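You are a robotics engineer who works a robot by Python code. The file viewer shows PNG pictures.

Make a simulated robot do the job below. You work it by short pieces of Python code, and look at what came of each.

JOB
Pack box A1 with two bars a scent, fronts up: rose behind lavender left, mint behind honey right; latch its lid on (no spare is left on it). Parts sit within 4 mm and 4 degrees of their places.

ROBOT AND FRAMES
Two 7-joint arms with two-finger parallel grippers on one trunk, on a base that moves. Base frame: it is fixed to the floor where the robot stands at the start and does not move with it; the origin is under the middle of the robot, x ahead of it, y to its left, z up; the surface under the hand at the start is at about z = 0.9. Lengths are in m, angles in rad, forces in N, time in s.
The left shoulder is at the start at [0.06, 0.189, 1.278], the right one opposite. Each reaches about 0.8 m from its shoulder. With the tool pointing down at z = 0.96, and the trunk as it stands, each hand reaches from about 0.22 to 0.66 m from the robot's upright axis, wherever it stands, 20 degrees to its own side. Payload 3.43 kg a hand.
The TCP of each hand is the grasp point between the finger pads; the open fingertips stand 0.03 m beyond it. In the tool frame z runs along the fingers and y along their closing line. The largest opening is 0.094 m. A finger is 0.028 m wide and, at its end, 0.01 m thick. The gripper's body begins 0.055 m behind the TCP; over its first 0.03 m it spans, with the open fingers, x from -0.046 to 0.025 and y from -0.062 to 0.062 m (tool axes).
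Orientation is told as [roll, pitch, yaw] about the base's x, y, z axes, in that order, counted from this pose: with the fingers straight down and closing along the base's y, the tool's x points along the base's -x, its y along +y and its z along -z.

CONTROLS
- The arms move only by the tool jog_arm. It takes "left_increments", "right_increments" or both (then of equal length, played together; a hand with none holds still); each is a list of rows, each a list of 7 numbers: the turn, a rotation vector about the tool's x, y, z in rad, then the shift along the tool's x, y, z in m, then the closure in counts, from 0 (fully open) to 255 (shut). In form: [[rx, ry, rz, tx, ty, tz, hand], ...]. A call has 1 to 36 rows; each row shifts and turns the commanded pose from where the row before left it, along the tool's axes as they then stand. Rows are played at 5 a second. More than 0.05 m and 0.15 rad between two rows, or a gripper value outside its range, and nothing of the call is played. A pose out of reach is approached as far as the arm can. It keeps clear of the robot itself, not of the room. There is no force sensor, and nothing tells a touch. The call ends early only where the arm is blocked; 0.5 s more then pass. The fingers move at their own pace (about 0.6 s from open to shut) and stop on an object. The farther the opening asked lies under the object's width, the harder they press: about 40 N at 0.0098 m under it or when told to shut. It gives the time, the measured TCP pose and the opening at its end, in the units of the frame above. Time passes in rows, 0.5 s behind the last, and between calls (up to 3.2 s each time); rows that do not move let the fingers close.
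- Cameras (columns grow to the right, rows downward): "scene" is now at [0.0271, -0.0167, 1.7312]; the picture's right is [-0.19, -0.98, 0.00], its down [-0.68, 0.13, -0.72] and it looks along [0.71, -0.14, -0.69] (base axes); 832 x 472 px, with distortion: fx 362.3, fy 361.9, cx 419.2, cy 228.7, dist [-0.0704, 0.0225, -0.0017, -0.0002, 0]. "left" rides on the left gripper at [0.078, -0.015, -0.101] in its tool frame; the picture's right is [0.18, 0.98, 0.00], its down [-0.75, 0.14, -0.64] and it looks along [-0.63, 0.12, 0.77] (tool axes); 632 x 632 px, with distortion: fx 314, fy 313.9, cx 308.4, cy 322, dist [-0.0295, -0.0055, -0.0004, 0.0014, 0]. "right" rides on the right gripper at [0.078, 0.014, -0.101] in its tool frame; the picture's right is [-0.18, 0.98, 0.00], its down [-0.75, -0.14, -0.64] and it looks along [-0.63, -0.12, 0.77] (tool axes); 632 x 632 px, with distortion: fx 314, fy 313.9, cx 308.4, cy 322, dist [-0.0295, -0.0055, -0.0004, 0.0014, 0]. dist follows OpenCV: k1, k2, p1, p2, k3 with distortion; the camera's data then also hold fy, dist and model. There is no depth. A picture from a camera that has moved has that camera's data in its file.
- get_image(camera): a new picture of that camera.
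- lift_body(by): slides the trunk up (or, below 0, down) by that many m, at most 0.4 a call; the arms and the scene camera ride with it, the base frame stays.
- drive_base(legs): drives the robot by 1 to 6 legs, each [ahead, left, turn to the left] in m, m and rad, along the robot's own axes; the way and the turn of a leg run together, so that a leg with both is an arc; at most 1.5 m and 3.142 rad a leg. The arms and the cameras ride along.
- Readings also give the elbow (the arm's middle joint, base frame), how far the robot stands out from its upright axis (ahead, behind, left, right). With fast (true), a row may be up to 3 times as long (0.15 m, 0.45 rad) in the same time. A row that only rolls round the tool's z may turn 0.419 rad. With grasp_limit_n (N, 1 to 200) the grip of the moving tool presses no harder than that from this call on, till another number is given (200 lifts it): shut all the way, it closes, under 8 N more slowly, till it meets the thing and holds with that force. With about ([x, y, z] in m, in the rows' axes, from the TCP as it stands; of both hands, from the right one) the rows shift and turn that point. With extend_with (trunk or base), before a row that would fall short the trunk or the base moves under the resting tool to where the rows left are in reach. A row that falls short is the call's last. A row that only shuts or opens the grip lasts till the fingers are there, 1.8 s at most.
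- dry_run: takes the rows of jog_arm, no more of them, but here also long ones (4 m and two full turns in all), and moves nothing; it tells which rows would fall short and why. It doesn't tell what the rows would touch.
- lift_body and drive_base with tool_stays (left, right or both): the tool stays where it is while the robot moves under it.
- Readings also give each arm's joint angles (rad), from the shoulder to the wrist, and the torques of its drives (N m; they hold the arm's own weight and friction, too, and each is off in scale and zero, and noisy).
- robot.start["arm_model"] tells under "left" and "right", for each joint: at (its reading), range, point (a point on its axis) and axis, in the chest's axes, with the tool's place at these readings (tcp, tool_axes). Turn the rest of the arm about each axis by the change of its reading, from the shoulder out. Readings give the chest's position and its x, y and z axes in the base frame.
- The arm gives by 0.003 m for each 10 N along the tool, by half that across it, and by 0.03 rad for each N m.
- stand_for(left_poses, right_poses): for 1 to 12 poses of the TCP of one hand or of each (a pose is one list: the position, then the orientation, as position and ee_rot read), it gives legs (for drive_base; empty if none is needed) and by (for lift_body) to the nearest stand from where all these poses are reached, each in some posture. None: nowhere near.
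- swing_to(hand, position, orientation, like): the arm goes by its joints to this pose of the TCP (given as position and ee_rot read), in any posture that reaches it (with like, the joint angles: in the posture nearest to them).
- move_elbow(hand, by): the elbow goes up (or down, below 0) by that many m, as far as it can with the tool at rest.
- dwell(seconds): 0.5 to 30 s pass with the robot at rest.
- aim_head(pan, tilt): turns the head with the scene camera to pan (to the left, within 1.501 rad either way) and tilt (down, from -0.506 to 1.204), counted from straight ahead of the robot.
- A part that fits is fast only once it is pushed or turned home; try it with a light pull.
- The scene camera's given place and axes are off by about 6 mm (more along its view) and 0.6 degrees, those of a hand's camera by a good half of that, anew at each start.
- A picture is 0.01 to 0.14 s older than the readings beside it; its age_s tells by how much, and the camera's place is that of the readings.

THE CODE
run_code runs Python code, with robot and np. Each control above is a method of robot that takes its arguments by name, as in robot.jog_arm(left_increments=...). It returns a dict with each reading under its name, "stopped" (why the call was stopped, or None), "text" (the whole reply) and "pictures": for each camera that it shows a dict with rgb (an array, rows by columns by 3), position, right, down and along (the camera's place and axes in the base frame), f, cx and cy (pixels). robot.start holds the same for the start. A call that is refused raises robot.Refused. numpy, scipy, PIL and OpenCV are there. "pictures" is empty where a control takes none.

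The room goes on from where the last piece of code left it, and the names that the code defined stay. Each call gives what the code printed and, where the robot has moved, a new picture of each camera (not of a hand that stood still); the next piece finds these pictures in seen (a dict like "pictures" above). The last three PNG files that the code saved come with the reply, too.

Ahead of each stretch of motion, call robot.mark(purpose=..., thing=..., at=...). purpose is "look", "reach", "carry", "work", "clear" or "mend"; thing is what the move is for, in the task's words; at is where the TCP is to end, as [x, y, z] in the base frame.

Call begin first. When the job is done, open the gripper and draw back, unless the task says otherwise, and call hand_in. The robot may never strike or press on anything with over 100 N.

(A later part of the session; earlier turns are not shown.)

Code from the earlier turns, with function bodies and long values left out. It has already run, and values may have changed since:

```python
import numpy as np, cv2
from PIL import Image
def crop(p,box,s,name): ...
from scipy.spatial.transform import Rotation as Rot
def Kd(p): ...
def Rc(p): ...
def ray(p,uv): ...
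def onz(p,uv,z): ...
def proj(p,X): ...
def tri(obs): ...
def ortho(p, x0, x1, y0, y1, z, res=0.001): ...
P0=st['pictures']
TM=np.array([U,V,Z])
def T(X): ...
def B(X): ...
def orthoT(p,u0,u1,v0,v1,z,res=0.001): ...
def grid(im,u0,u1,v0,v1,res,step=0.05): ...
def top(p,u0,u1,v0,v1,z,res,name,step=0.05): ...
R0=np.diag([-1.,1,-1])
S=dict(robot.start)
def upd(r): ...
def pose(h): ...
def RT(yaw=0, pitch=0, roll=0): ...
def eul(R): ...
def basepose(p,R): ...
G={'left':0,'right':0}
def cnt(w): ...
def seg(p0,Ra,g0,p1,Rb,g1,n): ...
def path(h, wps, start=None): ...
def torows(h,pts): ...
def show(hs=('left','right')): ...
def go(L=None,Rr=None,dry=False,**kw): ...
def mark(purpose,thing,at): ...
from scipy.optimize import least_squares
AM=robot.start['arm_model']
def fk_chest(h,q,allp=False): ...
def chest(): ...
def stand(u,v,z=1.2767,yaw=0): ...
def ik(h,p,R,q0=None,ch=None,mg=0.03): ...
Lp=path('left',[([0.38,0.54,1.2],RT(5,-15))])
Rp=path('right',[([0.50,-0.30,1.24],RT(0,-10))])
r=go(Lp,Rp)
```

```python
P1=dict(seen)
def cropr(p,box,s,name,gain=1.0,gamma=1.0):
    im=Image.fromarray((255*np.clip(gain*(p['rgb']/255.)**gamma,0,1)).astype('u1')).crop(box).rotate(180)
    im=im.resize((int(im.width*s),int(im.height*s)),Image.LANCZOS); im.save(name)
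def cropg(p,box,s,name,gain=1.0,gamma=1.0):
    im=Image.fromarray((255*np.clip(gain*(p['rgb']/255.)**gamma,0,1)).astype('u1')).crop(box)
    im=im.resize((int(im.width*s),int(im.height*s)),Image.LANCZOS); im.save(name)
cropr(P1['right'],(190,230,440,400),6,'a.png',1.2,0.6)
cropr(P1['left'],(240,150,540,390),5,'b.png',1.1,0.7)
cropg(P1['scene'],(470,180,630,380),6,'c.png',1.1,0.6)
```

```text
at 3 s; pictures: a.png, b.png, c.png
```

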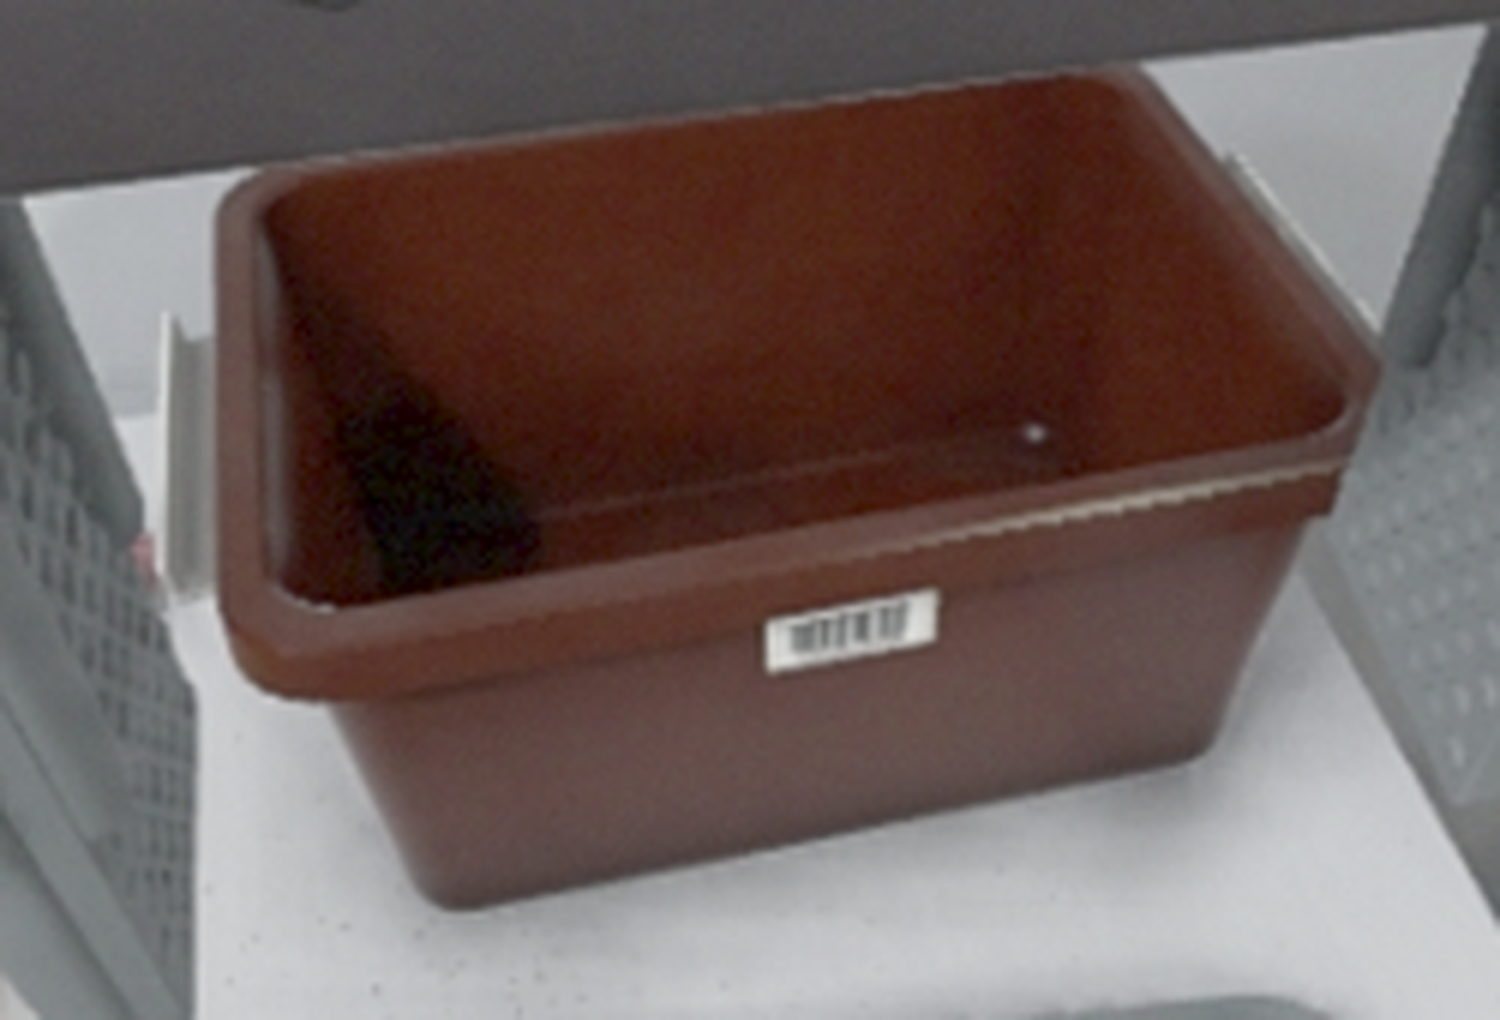

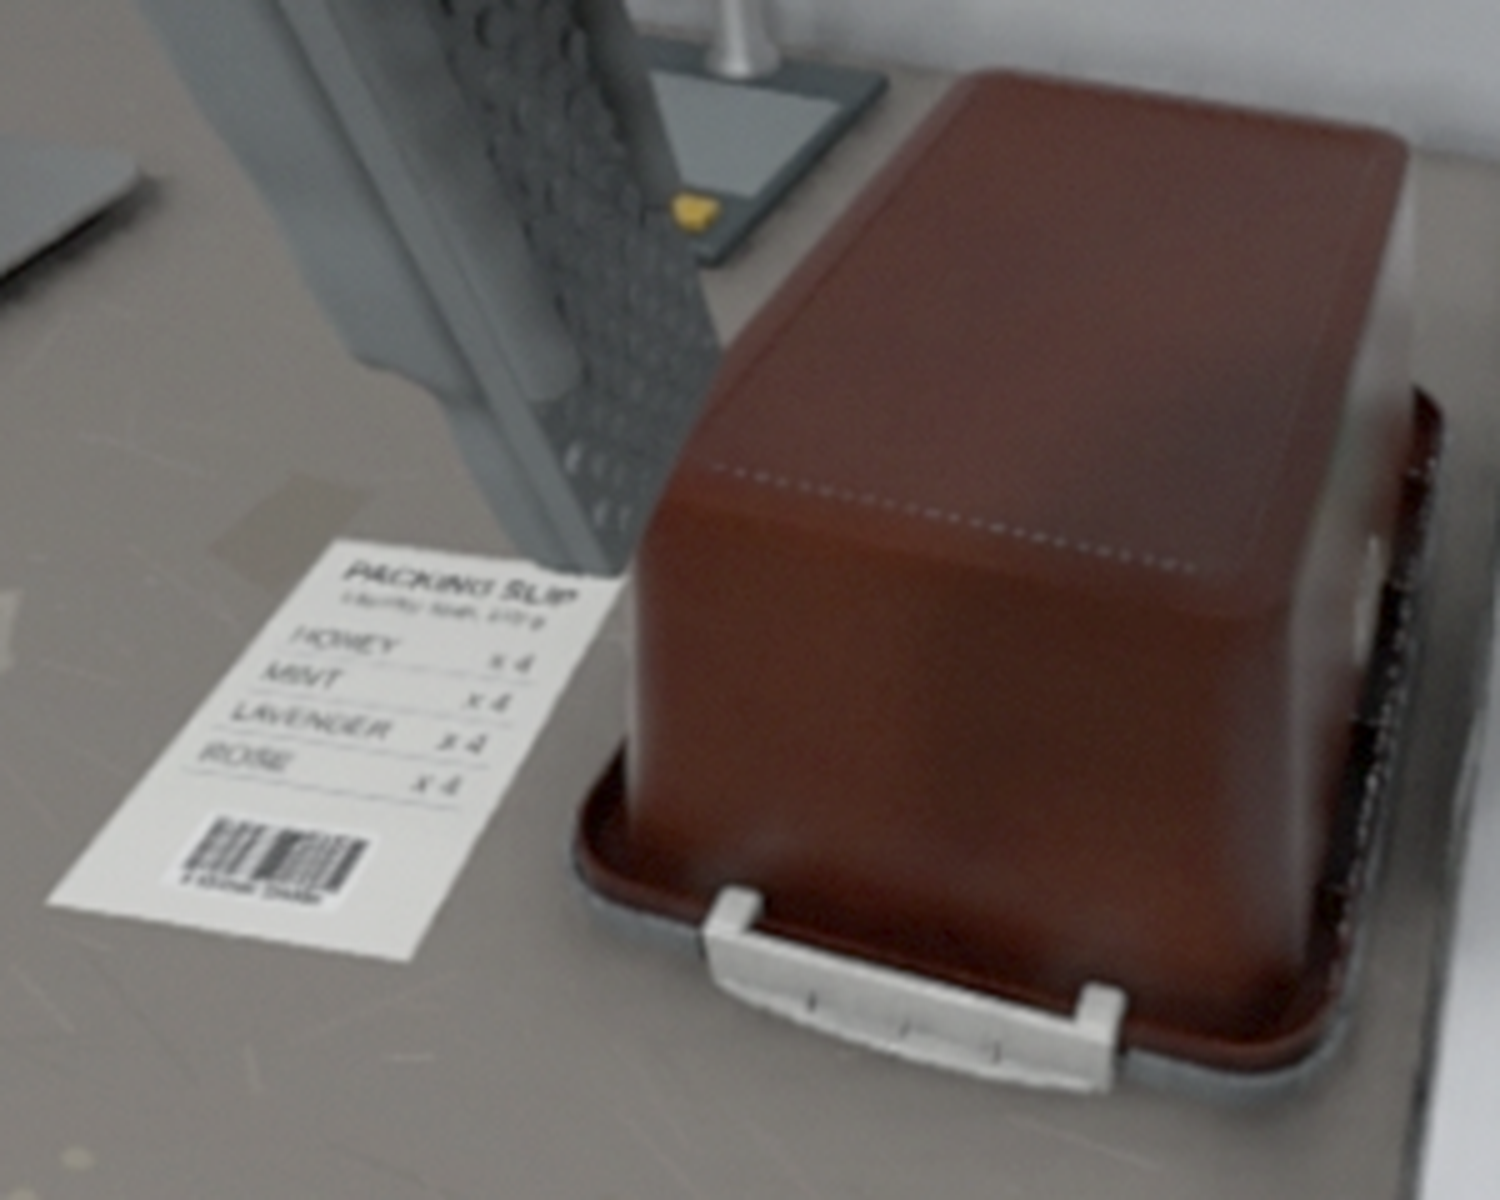

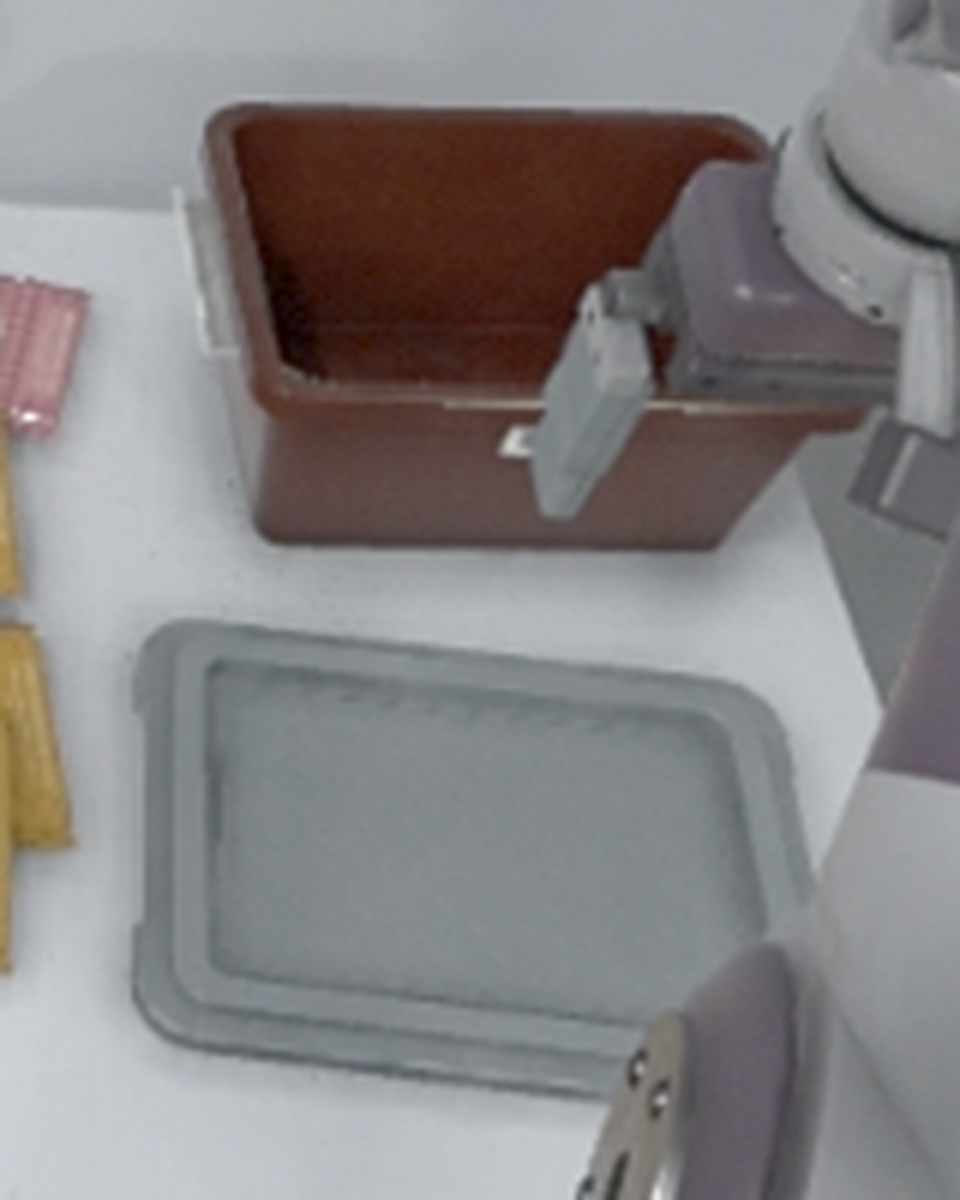

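```python
def gam(im,g=0.6,gain=1.1): return (255*np.clip(gain*(im/255.)**g,0,1)).astype('u1')
def tops(ps,u0,u1,v0,v1,zs,res,name,step=0.02,g=0.6):
    rows=[np.hstack([grid(gam(orthoT(p,u0,u1,v0,v1,z,res),g),u0,u1,v0,v1,res,step) for p in ps]) for z in zs]
    Image.fromarray(np.vstack(rows)).save(name)
def cr(box,s,xy,rot=False):
    x,y=xy
    if rot: return (box[2]-x/s-0.5,box[3]-y/s-0.5)
    return (box[0]+x/s-0.5,box[1]+y/s-0.5)
bR=(190,230,440,400); bS=(470,180,630,380)
for nm,a,b in [('label BL',(768,672),(503,455)),('latch back',(165,315),(178,188)),('latch front',(168,585),(205,350)),('foot L',(440,908),(268,542)),('foot R',(1200,758),(716,548)),('rim FL',(245,625),(255,385)),('rim BL',(232,185),(215,112))]:
    X,e=tri([(P1['right'],cr(bR,6,a,True)),(P1['scene'],cr(bS,6,b))]); print(nm,T(X),e)
tops([P1['scene'],P1['right']],0.66,0.96,-0.53,-0.13,[1.03,0.903],0.0005,'a.png')
```

```text
label BL [ 0.7565 -0.3284  0.9578] [array([0.1, 0.8]), array([-0. ,  0.5])]
latch back [ 0.8827 -0.173   1.0087] [array([ 0.1, -0.6]), array([ 0.1, -0.3])]
latch front [ 0.7742 -0.1798  1.0006] [array([ 0. , -0.3]), array([ 0. , -0.2])]
foot L [ 0.755  -0.2294  0.8833] [array([0.3, 1. ]), array([0.1, 0.6])]
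foot R [ 0.7638 -0.4576  0.8878] [array([1.6, 2. ]), array([0.7, 1.4])]
rim FL [ 0.7502 -0.2007  1.0046] [array([-0. , -0.8]), array([ 0.1, -0.4])]
rim BL [ 0.9289 -0.1931  1.0225] [array([ 0.1, -0.5]), array([ 0.2, -0.3])]
at 3 s; pictures: a.png
```

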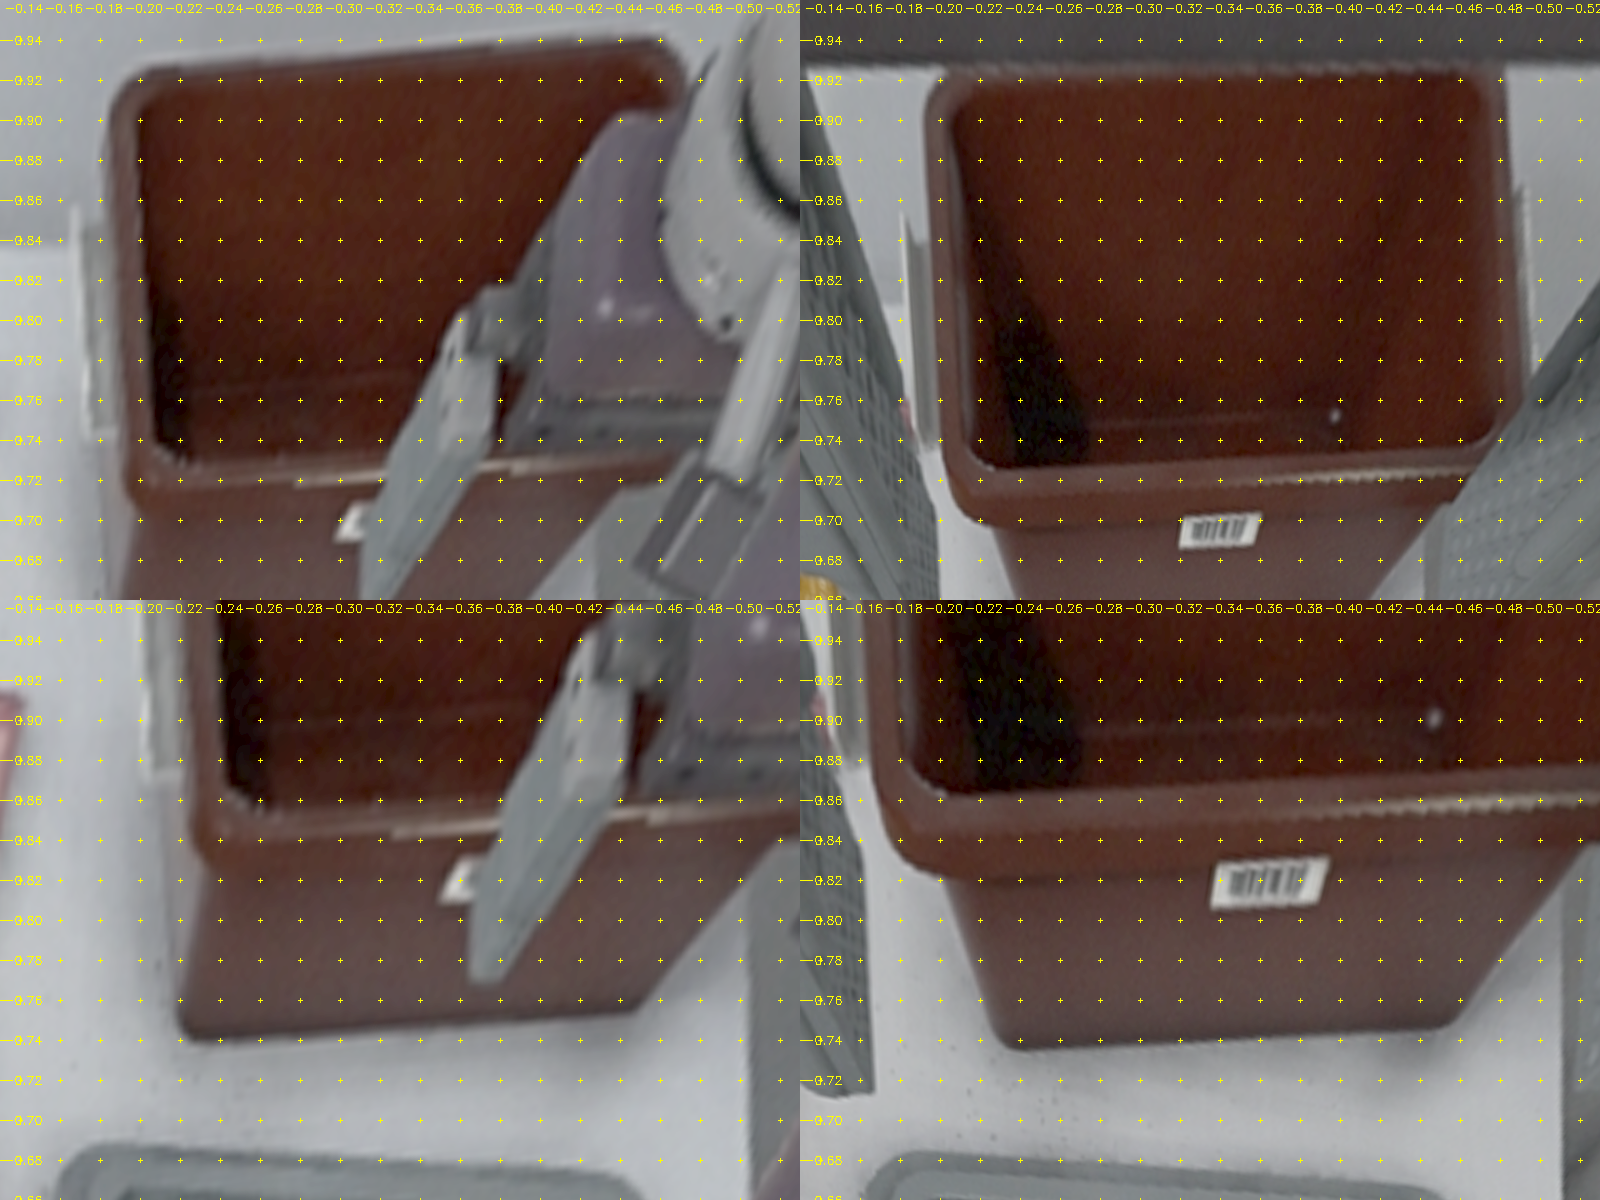

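```python
def bp(p,R): a,b=basepose(p,R); return [float(x) for x in a+b]
r=robot.stand_for(right_poses=[bp([0.865,-0.39,0.94],RT(-90)),bp([0.865,-0.29,0.94],RT(90)),bp([0.865,-0.39,1.08],RT(-90))],left_poses=[bp([0.79,0.29,0.98],RT(-90)),bp([0.745,0.42,0.97],RT(-60))])
print(r['text'] if isinstance(r,dict) and 'text' in r else r)
def frame(z,x):
    z=np.array(z,float);z/=np.linalg.norm(z);x=np.array(x,float);x-=z*(x@z);x/=np.linalg.norm(x)
    return np.array([x,np.cross(z,x),z]).T
ch=stand(0.23,-0.08)
rng=np.random.default_rng(0)
def allik(h,p,R,ch,n=10):
    out=[];rg=np.array(AM[h]['range'])
    for i in range(n):
        q0=np.r_[0,0.5,0.4,1.6,rng.uniform(-2.5,2.5),rng.uniform(-1.8,0.8),rng.uniform(-2.8,2.8)]
        q,e,a=ik(h,p,R,q0,ch)
        if e<1e-3 and a<0.3 and not any(np.abs(q[4:]-o[4:]).max()<0.5 for o in out): out.append(q)
    return out
for nm,h,p,R in [('mint','right',[0.865,-0.38,0.935],RT(-90)),('rose','right',[0.865,-0.30,0.935],RT(90)),('mintup','right',[0.865,-0.38,1.07],RT(-90)),('pick','left',[0.79,0.29,0.98],RT(-80)),('pick','left',[0.79,0.29,0.98],RT(100)),('pick h','left',[0.42,0.295,0.935],RT(-90))]:
    print(nm,ik(h,p,R,[0,0.8,0.3,1.2,0,0.7,0],ch))
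for x in([0,0,1],[0,0,-1],[1,0,0],[-1,0,0]):
    print('x',x)
    print(' L',allik('left',[0.6,-0.06,1.15],frame([0,-1,0],x),ch))
    print(' R',allik('right',[0.6,-0.1,1.15],frame([0,1,0],x),ch))
```

```text
legs: [[0.375, -0.15, 0.0], [0.0, 0.0, -0.262]]
by: 0.0
mint (array([ 0.1906,  1.6268, -0.2106,  0.734 ,  0.0001,  0.9299,  1.3799]), np.float64(0.008177938478716744), np.float64(3.6005860567661077))
rose (array([ 0.054 ,  1.6091, -0.208 ,  0.7707, -0.0001,  0.9299, -1.6246]), np.float64(0.005200453293053398), np.float64(2.3635706928149682))
mintup (array([ 0.1906,  1.2492, -0.2118,  1.0701,  0.0001,  0.9299,  1.3799]), np.float64(0.011056898022739384), np.float64(6.046586800339722))
pick (array([ 0.3465,  1.1601,  0.2092,  0.9287, -0.001 ,  0.8445, -1.742 ]), np.float64(2.409753378614663e-05), np.float64(0.017805241865246155))
pick (array([ 0.3467,  1.1601,  0.2094,  0.9286, -0.0004,  0.8445,  1.3987]), np.float64(1.9907161113565923e-05), np.float64(0.013764899922599726))
pick h (array([ 0.9561,  0.2067,  1.2863,  1.6492, -1.2652,  0.0012, -1.2617]), np.float64(5.796907554714375e-05), np.float64(0.029712326341247673))
x [0, 0, 1]
 L [array([ 0.1155,  0.4674,  0.9408,  1.5639, -1.6848, -1.5901, -2.972 ])]
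 R [array([ 0.1154,  0.4666,  0.9417,  1.5639, -1.6845, -1.59  , -2.972 ])]
x [0, 0, -1]
 L [array([ 0.1156,  0.7955,  0.3685,  1.9555, -1.6863, -1.5733,  0.0227])]
 R [array([ 0.1155,  0.4723,  0.9321,  1.5708, -1.6849, -1.5896,  0.1667])]
x [1, 0, 0]
 L [array([ 0.1156,  0.6528,  0.6205,  1.792 , -1.6861, -1.5795, -1.4939])]
 R [array([ 0.1155,  0.7206,  0.5016,  1.8711, -1.6863, -1.5763, -1.5217])]
x [-1, 0, 0]
 L [array([ 0.1156,  0.7535,  0.4435,  1.9083, -1.6862, -1.575 ,  1.6078])]
 R [array([ 0.1154,  0.788 ,  0.3822,  1.9475, -1.6859, -1.5736,  1.5955])]
at 3 s; pictures: scene
```

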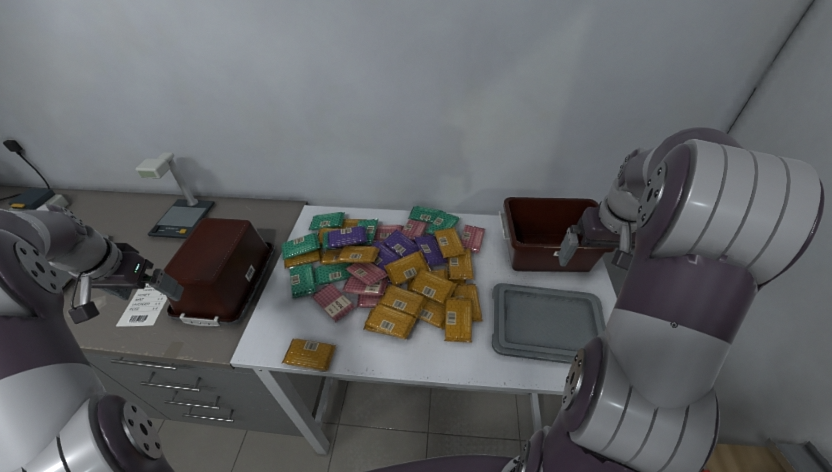

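```python
LOG=[]
def toolpose_base(h,St):
    return np.array(St[h+'_position']),Rot.from_euler('xyz',St[h+'_ee_rot']).as_matrix()@R0
def logp(pics,St,tag):
    for k,p in pics.items():
        p['cam']=k; p['tag']=tag; p['S']={a:b for a,b in St.items() if a not in('pictures','text','arm_model')}; LOG.append(p)
logp(P0,robot.start,'0'); logp(P1,S,'1')
def draw(p,polys,box,s,name,g=0.7,rot=False,col=(255,255,0)):
    im=gam(p['rgb'],g)[box[1]:box[3],box[0]:box[2]]
    im=cv2.resize(im,None,fx=s,fy=s,interpolation=cv2.INTER_CUBIC)
    for P in polys:
        uv=(proj(p,P)-np.array(box[:2])+0.5)*s-0.5
        cv2.polylines(im,[np.round(uv*16).astype('i4')],False,col,1,cv2.LINE_AA,4)
    if rot: im=im[::-1,::-1]
    if name: Image.fromarray(im).save(name)
    return im
def fingers(h,St,w=None):
    p,R=toolpose_base(h,St); w=St[h+'_gripper_width'] if w is None else w; out=[]
    for s in(1,-1):
        y=s*w/2;y2=s*(w/2+0.01)
        out.append(np.array([[.014,y,-.03],[.014,y,.03],[-.014,y,.03],[-.014,y,-.03]])@R.T+p)
        out.append(np.array([[.014,y,.03],[.014,y2,.03],[-.014,y2,.03],[-.014,y,.03]])@R.T+p)
    out.append(np.array([[.025,.062,-.055],[.025,-.062,-.055],[-.046,-.062,-.055],[-.046,.062,-.055],[.025,.062,-.055]])@R.T+p)
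    return out
draw(P1['left'],fingers('left',S),(0,200,632,540),2.5,'a.png')
draw(P1['right'],fingers('right',S),(0,200,632,540),2.5,'b.png')
ims=[draw(P0['scene'],fingers('left',robot.start),(235,270,345,380),6,None),draw(P0['scene'],fingers('right',robot.start),(415,270,525,380),6,None)]
ims2=[draw(P1['scene'],fingers('left',S),(80,220,190,330),6,None),draw(P1['scene'],fingers('right',S),(540,180,650,290),6,None)]
Image.fromarray(np.vstack([np.hstack(ims),np.hstack(ims2)])).save('c.png')
```

```text
at 3 s; pictures: a.png, b.png, c.png
```

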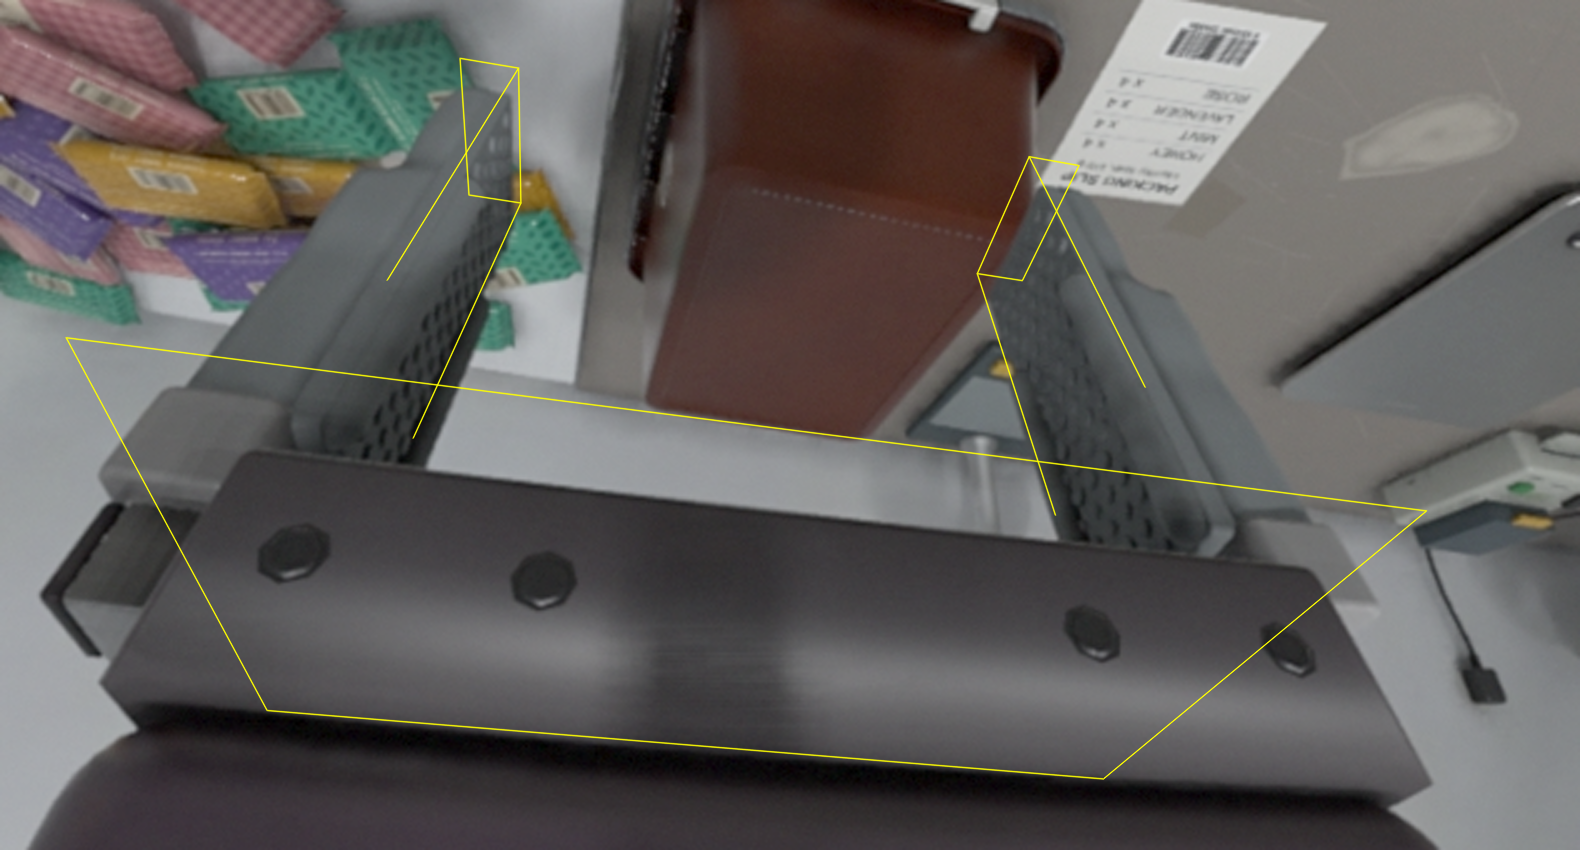

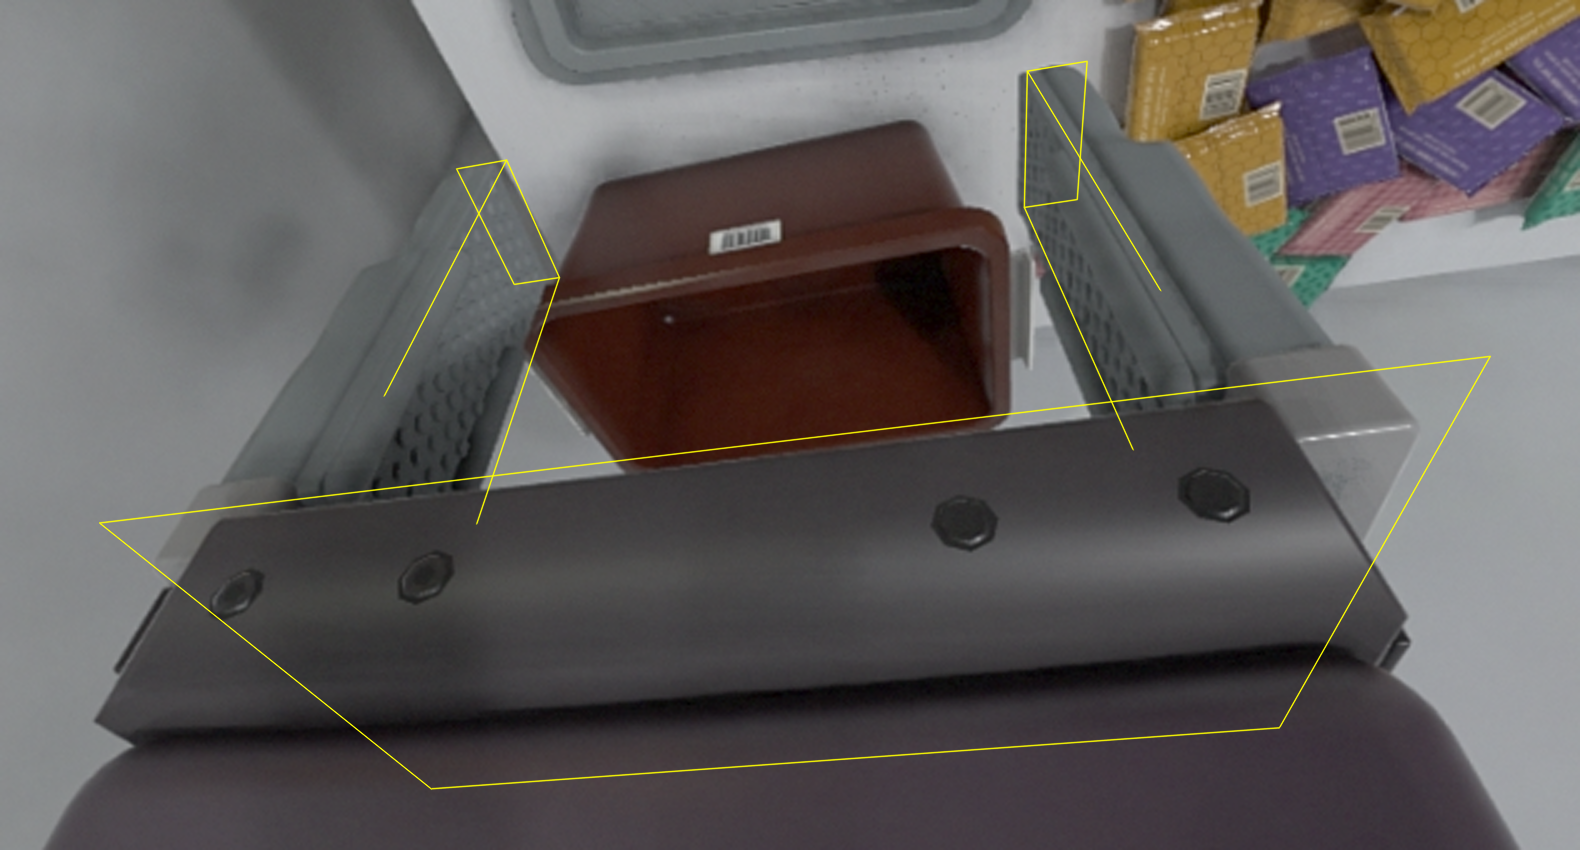

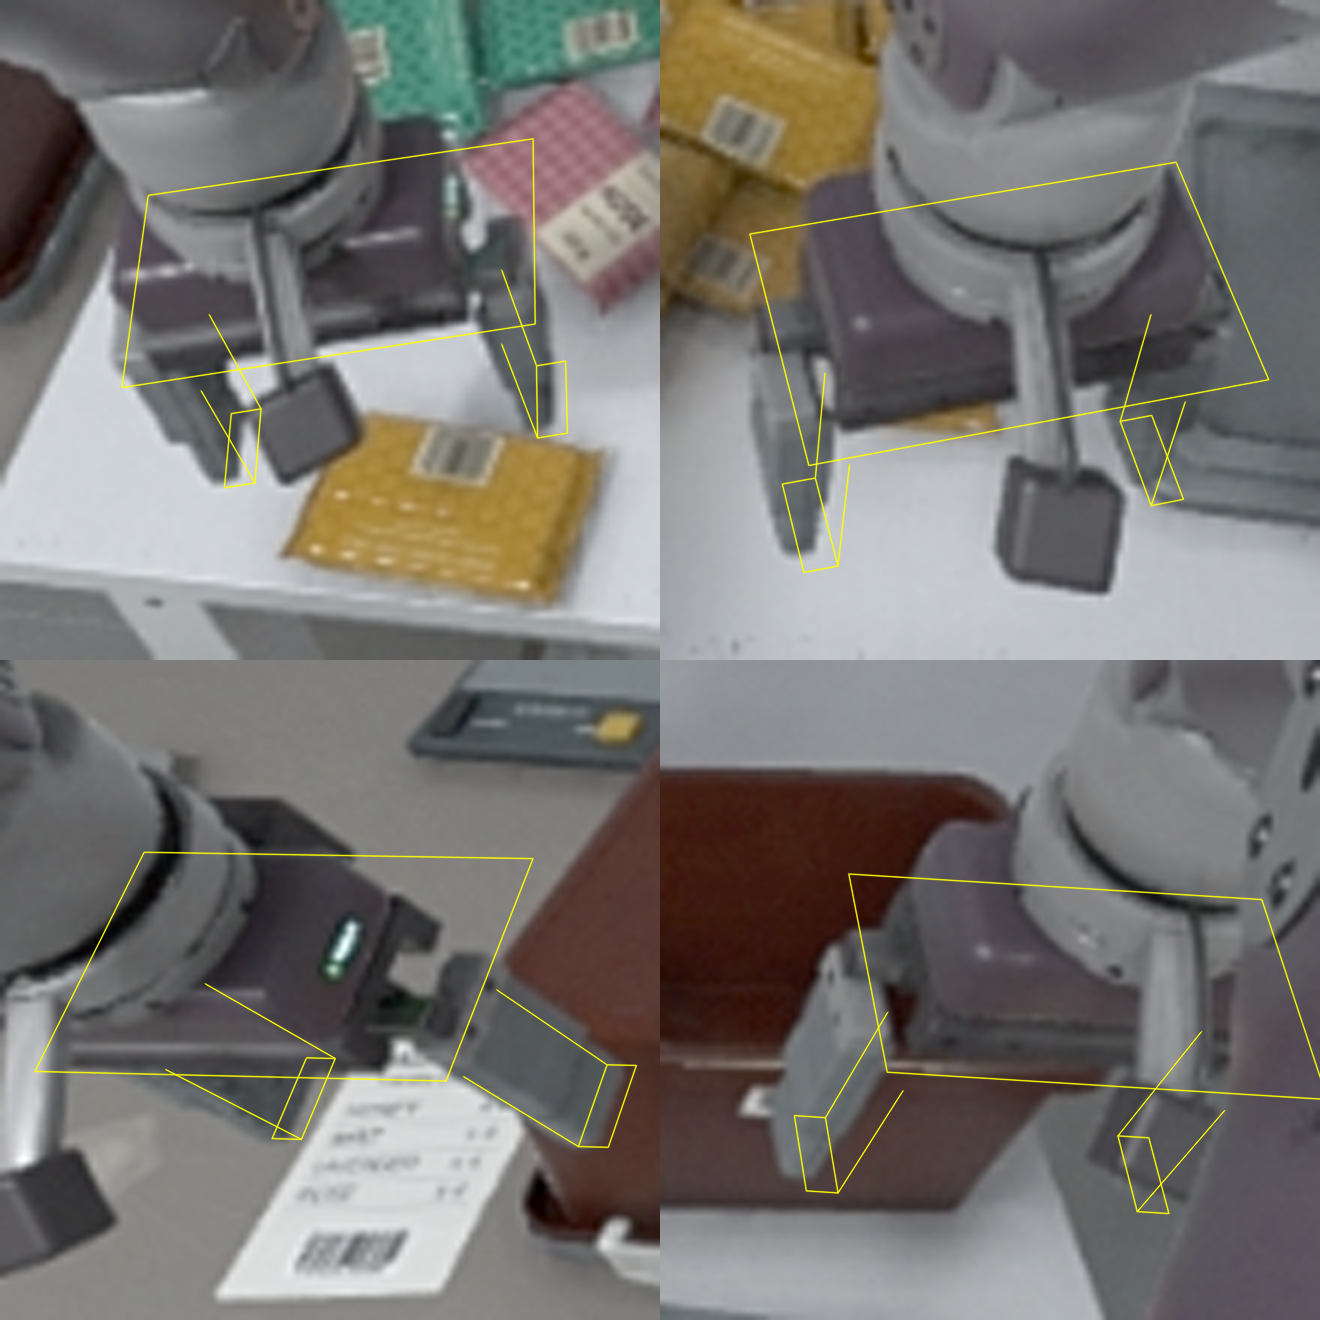

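```python
r=robot.get_image(camera='left'); print([k for k in r]); upd(r); show()
def jpath(h,qs,ch=None,stp=0.04,ang=0.135):
    c,C=chest() if ch is None else ch; dense=[]
    for a,b in zip(qs[:-1],qs[1:]):
        for s in np.linspace(0,1,60)[1:]:
            P,Q=fk_chest(h,np.array(a)*(1-s)+np.array(b)*s); dense.append((c+C@P,C@Q))
    return dense
for p,R in [([0.60,-0.33,1.10],RT(-15,-50)),([0.58,-0.32,1.10],RT(-18,-55))]:
    print(ik('right',p,R))
print(ik('left',[0.42,0.315,1.05],RT(-93)))
Lp=path('left',[([0.41,0.40,1.13],RT(-55,-6)),([0.42,0.317,1.05],RT(-93))])
Rp=path('right',[([0.58,-0.32,1.10],RT(-18,-55),None,len(Lp))])
go(Lp,Rp,dry=True)
```

```text
['stopped', 'text', 'taken', 'pictures']
left [0.3763 0.5399 1.1976] ypr [  5.  -15.2   0.3] w 0.0937 q [0.524, 0.546, 0.183, 1.391, 0.232, 0.833, -0.864]
right [ 0.4997 -0.2965  1.241 ] ypr [  0.1 -10.1  -0.1] w 0.0944 q [0.649, 0.258, 0.124, 1.784, 0.086, 0.812, -0.419]
(array([ 0.6432,  0.5177,  0.4824,  1.7732, -0.1496, -0.5065,  0.0702]), np.float64(1.940142324599459e-05), np.float64(0.01642545879077827))
(array([ 0.6123,  0.4327,  0.6237,  1.8164, -0.0147, -0.6907,  0.0048]), np.float64(2.445690242618303e-05), np.float64(0.0165204620903367))
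(array([-0.0146,  0.6535,  0.3611,  1.5201, -0.0005,  0.6067, -1.895 ]), np.float64(6.9692766062527965e-06), np.float64(0.009904630396931242))
left 13 every row is in reach
right 13 right hand would fall short: row 11 (row 11: joint 2 at its end (1 is at the shoulder); short by 0.009 m and 0.052 rad; another posture of the arm reaches the last pose; with extend_with the robot looks for a place from which the rows are in reach)
at 3 s; pictures: scene
```

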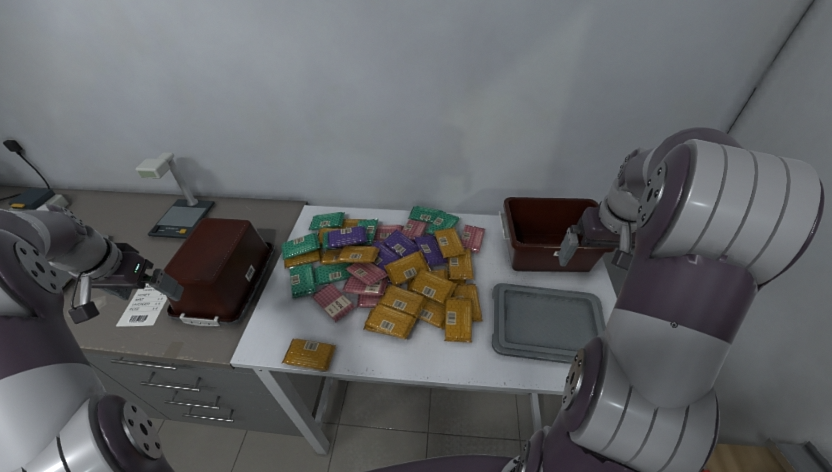

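```python
def fkT(h,q,ch=None):
    c,C=chest() if ch is None else ch; P,Q=fk_chest(h,q); return c+C@P,C@Q
def resample(dense,n=None,stp=0.042,ang=0.135):
    d=[0]+[max(np.linalg.norm(b[0]-a[0])/stp,Rot.from_matrix(a[1].T@b[1]).magnitude()/ang) for a,b in zip(dense[:-1],dense[1:])]
    s=np.cumsum(d); n=max(n or 0,int(np.ceil(s[-1]))); out=[]
    for t in np.linspace(0,s[-1],n+1)[1:]:
        i=min(max(np.searchsorted(s,t),1),len(s)-1); f=(t-s[i-1])/max(s[i]-s[i-1],1e-9); a,b=dense[i-1],dense[i]
        out.append((a[0]+(b[0]-a[0])*f,a[1]@Rot.from_rotvec(Rot.from_matrix(a[1].T@b[1]).as_rotvec()*f).as_matrix(),a[2]+(b[2]-a[2])*f))
    return out
from scipy.interpolate import PchipInterpolator
def jdense(h,qs,start=None,end=None,g=None):
    qs=np.array(qs,float); t=np.r_[0,np.cumsum(np.linalg.norm(np.diff(qs,axis=0),axis=1))]
    f=PchipInterpolator(t/t[-1],qs); ss=np.linspace(0,1,120); D=[fkT(h,f(s)) for s in ss]
    p0,Q0=pose(h) if start is None else start[:2]; p1,Q1=D[-1] if end is None else end[:2]
    g0=G[h] if start is None else start[2]; g1=g0 if g is None else g
    e0=p0-D[0][0]; e1=p1-D[-1][0]; r0=Rot.from_matrix(Q0@D[0][1].T).as_rotvec(); r1=Rot.from_matrix(Q1@D[-1][1].T).as_rotvec()
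    return [(P+e0*(1-s)+e1*s,Rot.from_rotvec(r0*(1-s)+r1*s).as_matrix()@Q,g0+(g1-g0)*s) for s,(P,Q) in zip(ss,D)]
for h in('left','right'):
    P,Q=fkT(h,S[h+'_joint angles']); p,R=pose(h); print(h,(P-p)*1000,np.degrees(Rot.from_matrix(Q@R.T).as_rotvec()))
q0=np.array(S['right_joint angles']); q1=ik('right',[0.58,-0.32,1.10],RT(-18,-55))[0]
qm=q0*0.6+q1*0.4; qm[4]=0; qm2=q0*0.3+q1*0.7; qm2[4]=0
Rp=resample(jdense('right',[q0,qm,qm2,q1]),13)
for x in Rp: print(x[0],eul(x[1]))
go(None,Rp,dry=True)
```

```text
left [-0.6913 -0.3651  0.811 ] [-0.0962  0.0625 -0.029 ]
right [-2.3397  0.0744 -0.721 ] [0.0111 0.0156 0.055 ]
[ 0.5108 -0.3045  1.2253] [ -0.6255 -12.8124  -2.2257]
[ 0.5222 -0.3116  1.2094] [ -1.2412 -15.8746  -4.2054]
[ 0.5332 -0.3172  1.194 ] [ -1.8511 -19.2264  -5.7966]
[ 0.5433 -0.321   1.1797] [ -2.6269 -22.7451  -6.8658]
[ 0.5523 -0.3233  1.1668] [ -3.7468 -26.3166  -7.3641]
[ 0.56   -0.3247  1.1552] [ -5.1545 -29.8753  -7.4329]
[ 0.5664 -0.3257  1.1444] [ -6.6214 -33.454   -7.2768]
[ 0.5717 -0.3262  1.1347] [ -8.1743 -37.0439  -6.8774]
[ 0.5758 -0.3262  1.1258] [ -9.8496 -40.6351  -6.2063]
[ 0.5786 -0.3257  1.1179] [-11.6235 -44.2361  -5.2539]
[ 0.5803 -0.3245  1.111 ] [-13.4826 -47.8517  -3.9811]
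[ 0.5808 -0.3226  1.105 ] [-15.5518 -51.4478  -2.2767]
[ 0.58 -0.32  1.1 ] [-17.9958 -54.9844  -0.0083]
right 13 every row is in reach
at 3 s; pictures: scene
```

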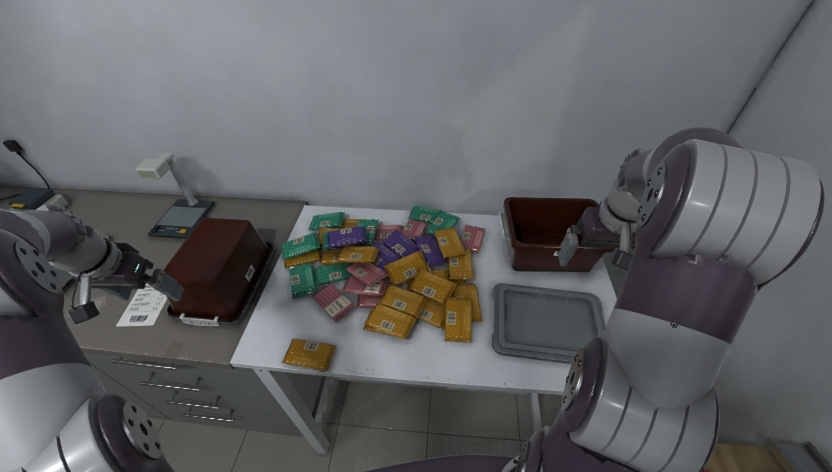

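```python
from scipy.spatial.transform import RotationSpline
def cdense(h,wps,start=None):
    p,R=pose(h) if start is None else start[:2]; g=G[h] if start is None else start[2]
    Ps=[p];Rs=[R];Gs=[g]
    for w in wps:
        Ps.append(Ps[-1] if w[0] is None else np.array(w[0],float)); Rs.append(Rs[-1] if w[1] is None else w[1]); Gs.append(Gs[-1] if len(w)<3 or w[2] is None else w[2])
    d=[max(np.linalg.norm(Ps[i+1]-Ps[i])/0.04,Rot.from_matrix(Rs[i].T@Rs[i+1]).magnitude()/0.135,0.3) for i in range(len(Ps)-1)]
    t=np.r_[0,np.cumsum(d)]; fp=PchipInterpolator(t,np.array(Ps)); fg=PchipInterpolator(t,Gs); out=[]
    for s in np.linspace(0,t[-1],40*len(wps)):
        i=min(np.searchsorted(t,s,side='right'),len(t)-1); f=(s-t[i-1])/(t[i]-t[i-1])
        out.append((fp(s),Rs[i-1]@Rot.from_rotvec(Rot.from_matrix(Rs[i-1].T@Rs[i]).as_rotvec()*f).as_matrix(),float(fg(s))))
    return out
def spl(h,wps,n=None,start=None,stp=0.042): return resample(cdense(h,wps,start),n,stp)
Lp=spl('left',[([0.41,0.40,1.13],RT(-55,-6)),([0.42,0.317,1.05],RT(-93),cnt(0.086))],14)
Rp=resample(jdense('right',[q0,qm,qm2,q1],g=cnt(0.088)),len(Lp))
mark('reach','honey bar',[0.42,0.317,1.05])
r=go(Lp,Rp)
def fkchk():
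    for h in('left','right'):
        P,Q=fkT(h,S[h+'_joint angles']); p,R=pose(h); print(h,'fk-read',np.round((P-p)*1000,1),np.round(np.degrees(Rot.from_matrix(Q@R.T).as_rotvec()),2))
fkchk()
```

```text
left err mm [ 2.1 -0.9  5.2] deg [-0.16  0.24 -0.29]
right err mm [-0.7 -5.  -0.5] deg [0.07 0.32 0.01]
left [0.4221 0.3161 1.0552] ypr [-93.3  -0.2  -0.2] w 0.0858 q [-0.007, 0.632, 0.382, 1.501, 0.007, 0.628, -1.913]
right [ 0.5793 -0.325   1.0995] ypr [-17.9 -54.7  -0.1] w 0.0883 q [0.625, 0.469, 0.548, 1.873, -0.03, -0.707, 0.009]
left fk-read [-0.5  0.2  2. ] [-0.07 -0.18  0.05]
right fk-read [-0.5  0.2  3.1] [-0.03 -0.22 -0.02]
at 7 s; pictures: scene, right, left
```

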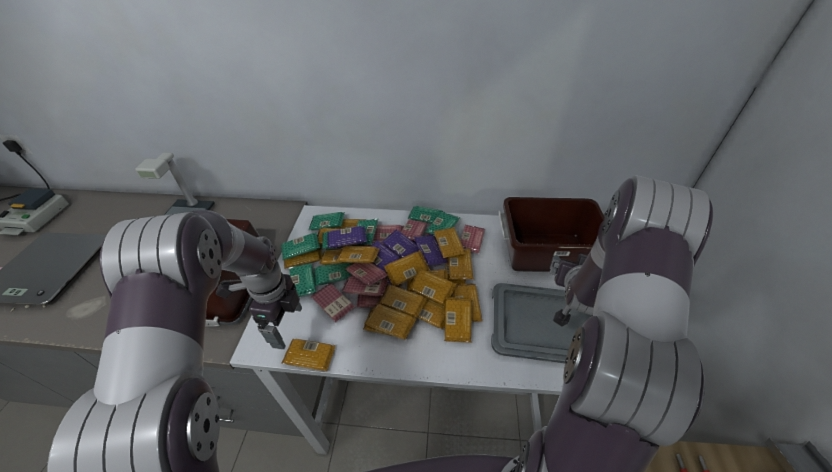

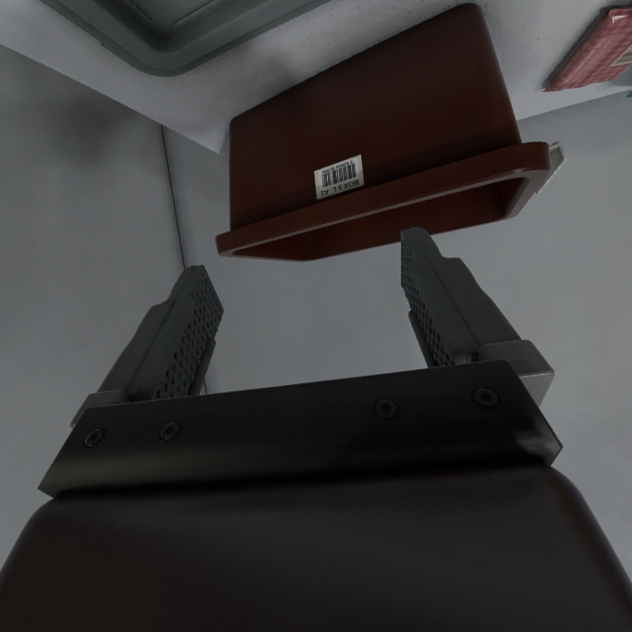

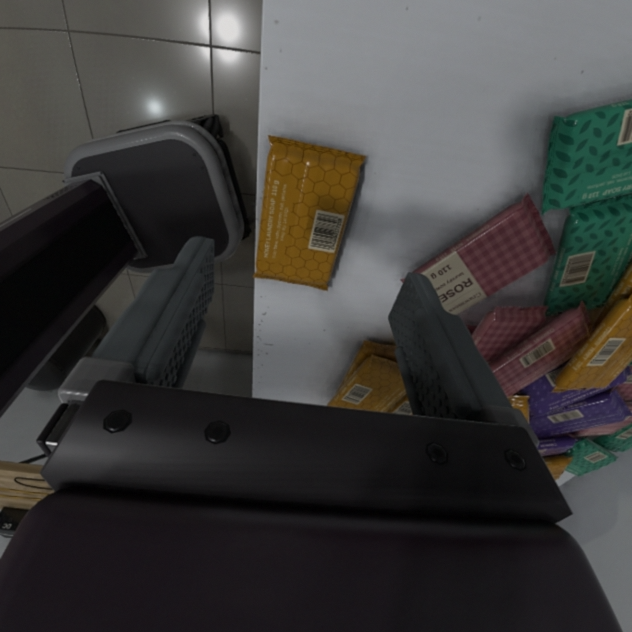

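```python
P2=dict(seen); logp(P2,S,'2')
cropr(P2['right'],(300,140,380,215),12,'a.png',1.1,0.7)
cropg(P2['left'],(0,90,280,440),4,'b.png',1.2,0.45)
cropg(P2['left'],(230,110,390,310),7,'c.png',1.1,0.7)
for h in('left','right'):
    p,R=toolpose_base(h,S); print(R.T@(P2[h]['position']-p))
```

```text
[ 0.0787 -0.0138 -0.1023]
[ 0.0766  0.0163 -0.1001]
at 7 s; pictures: a.png, b.png, c.png
```

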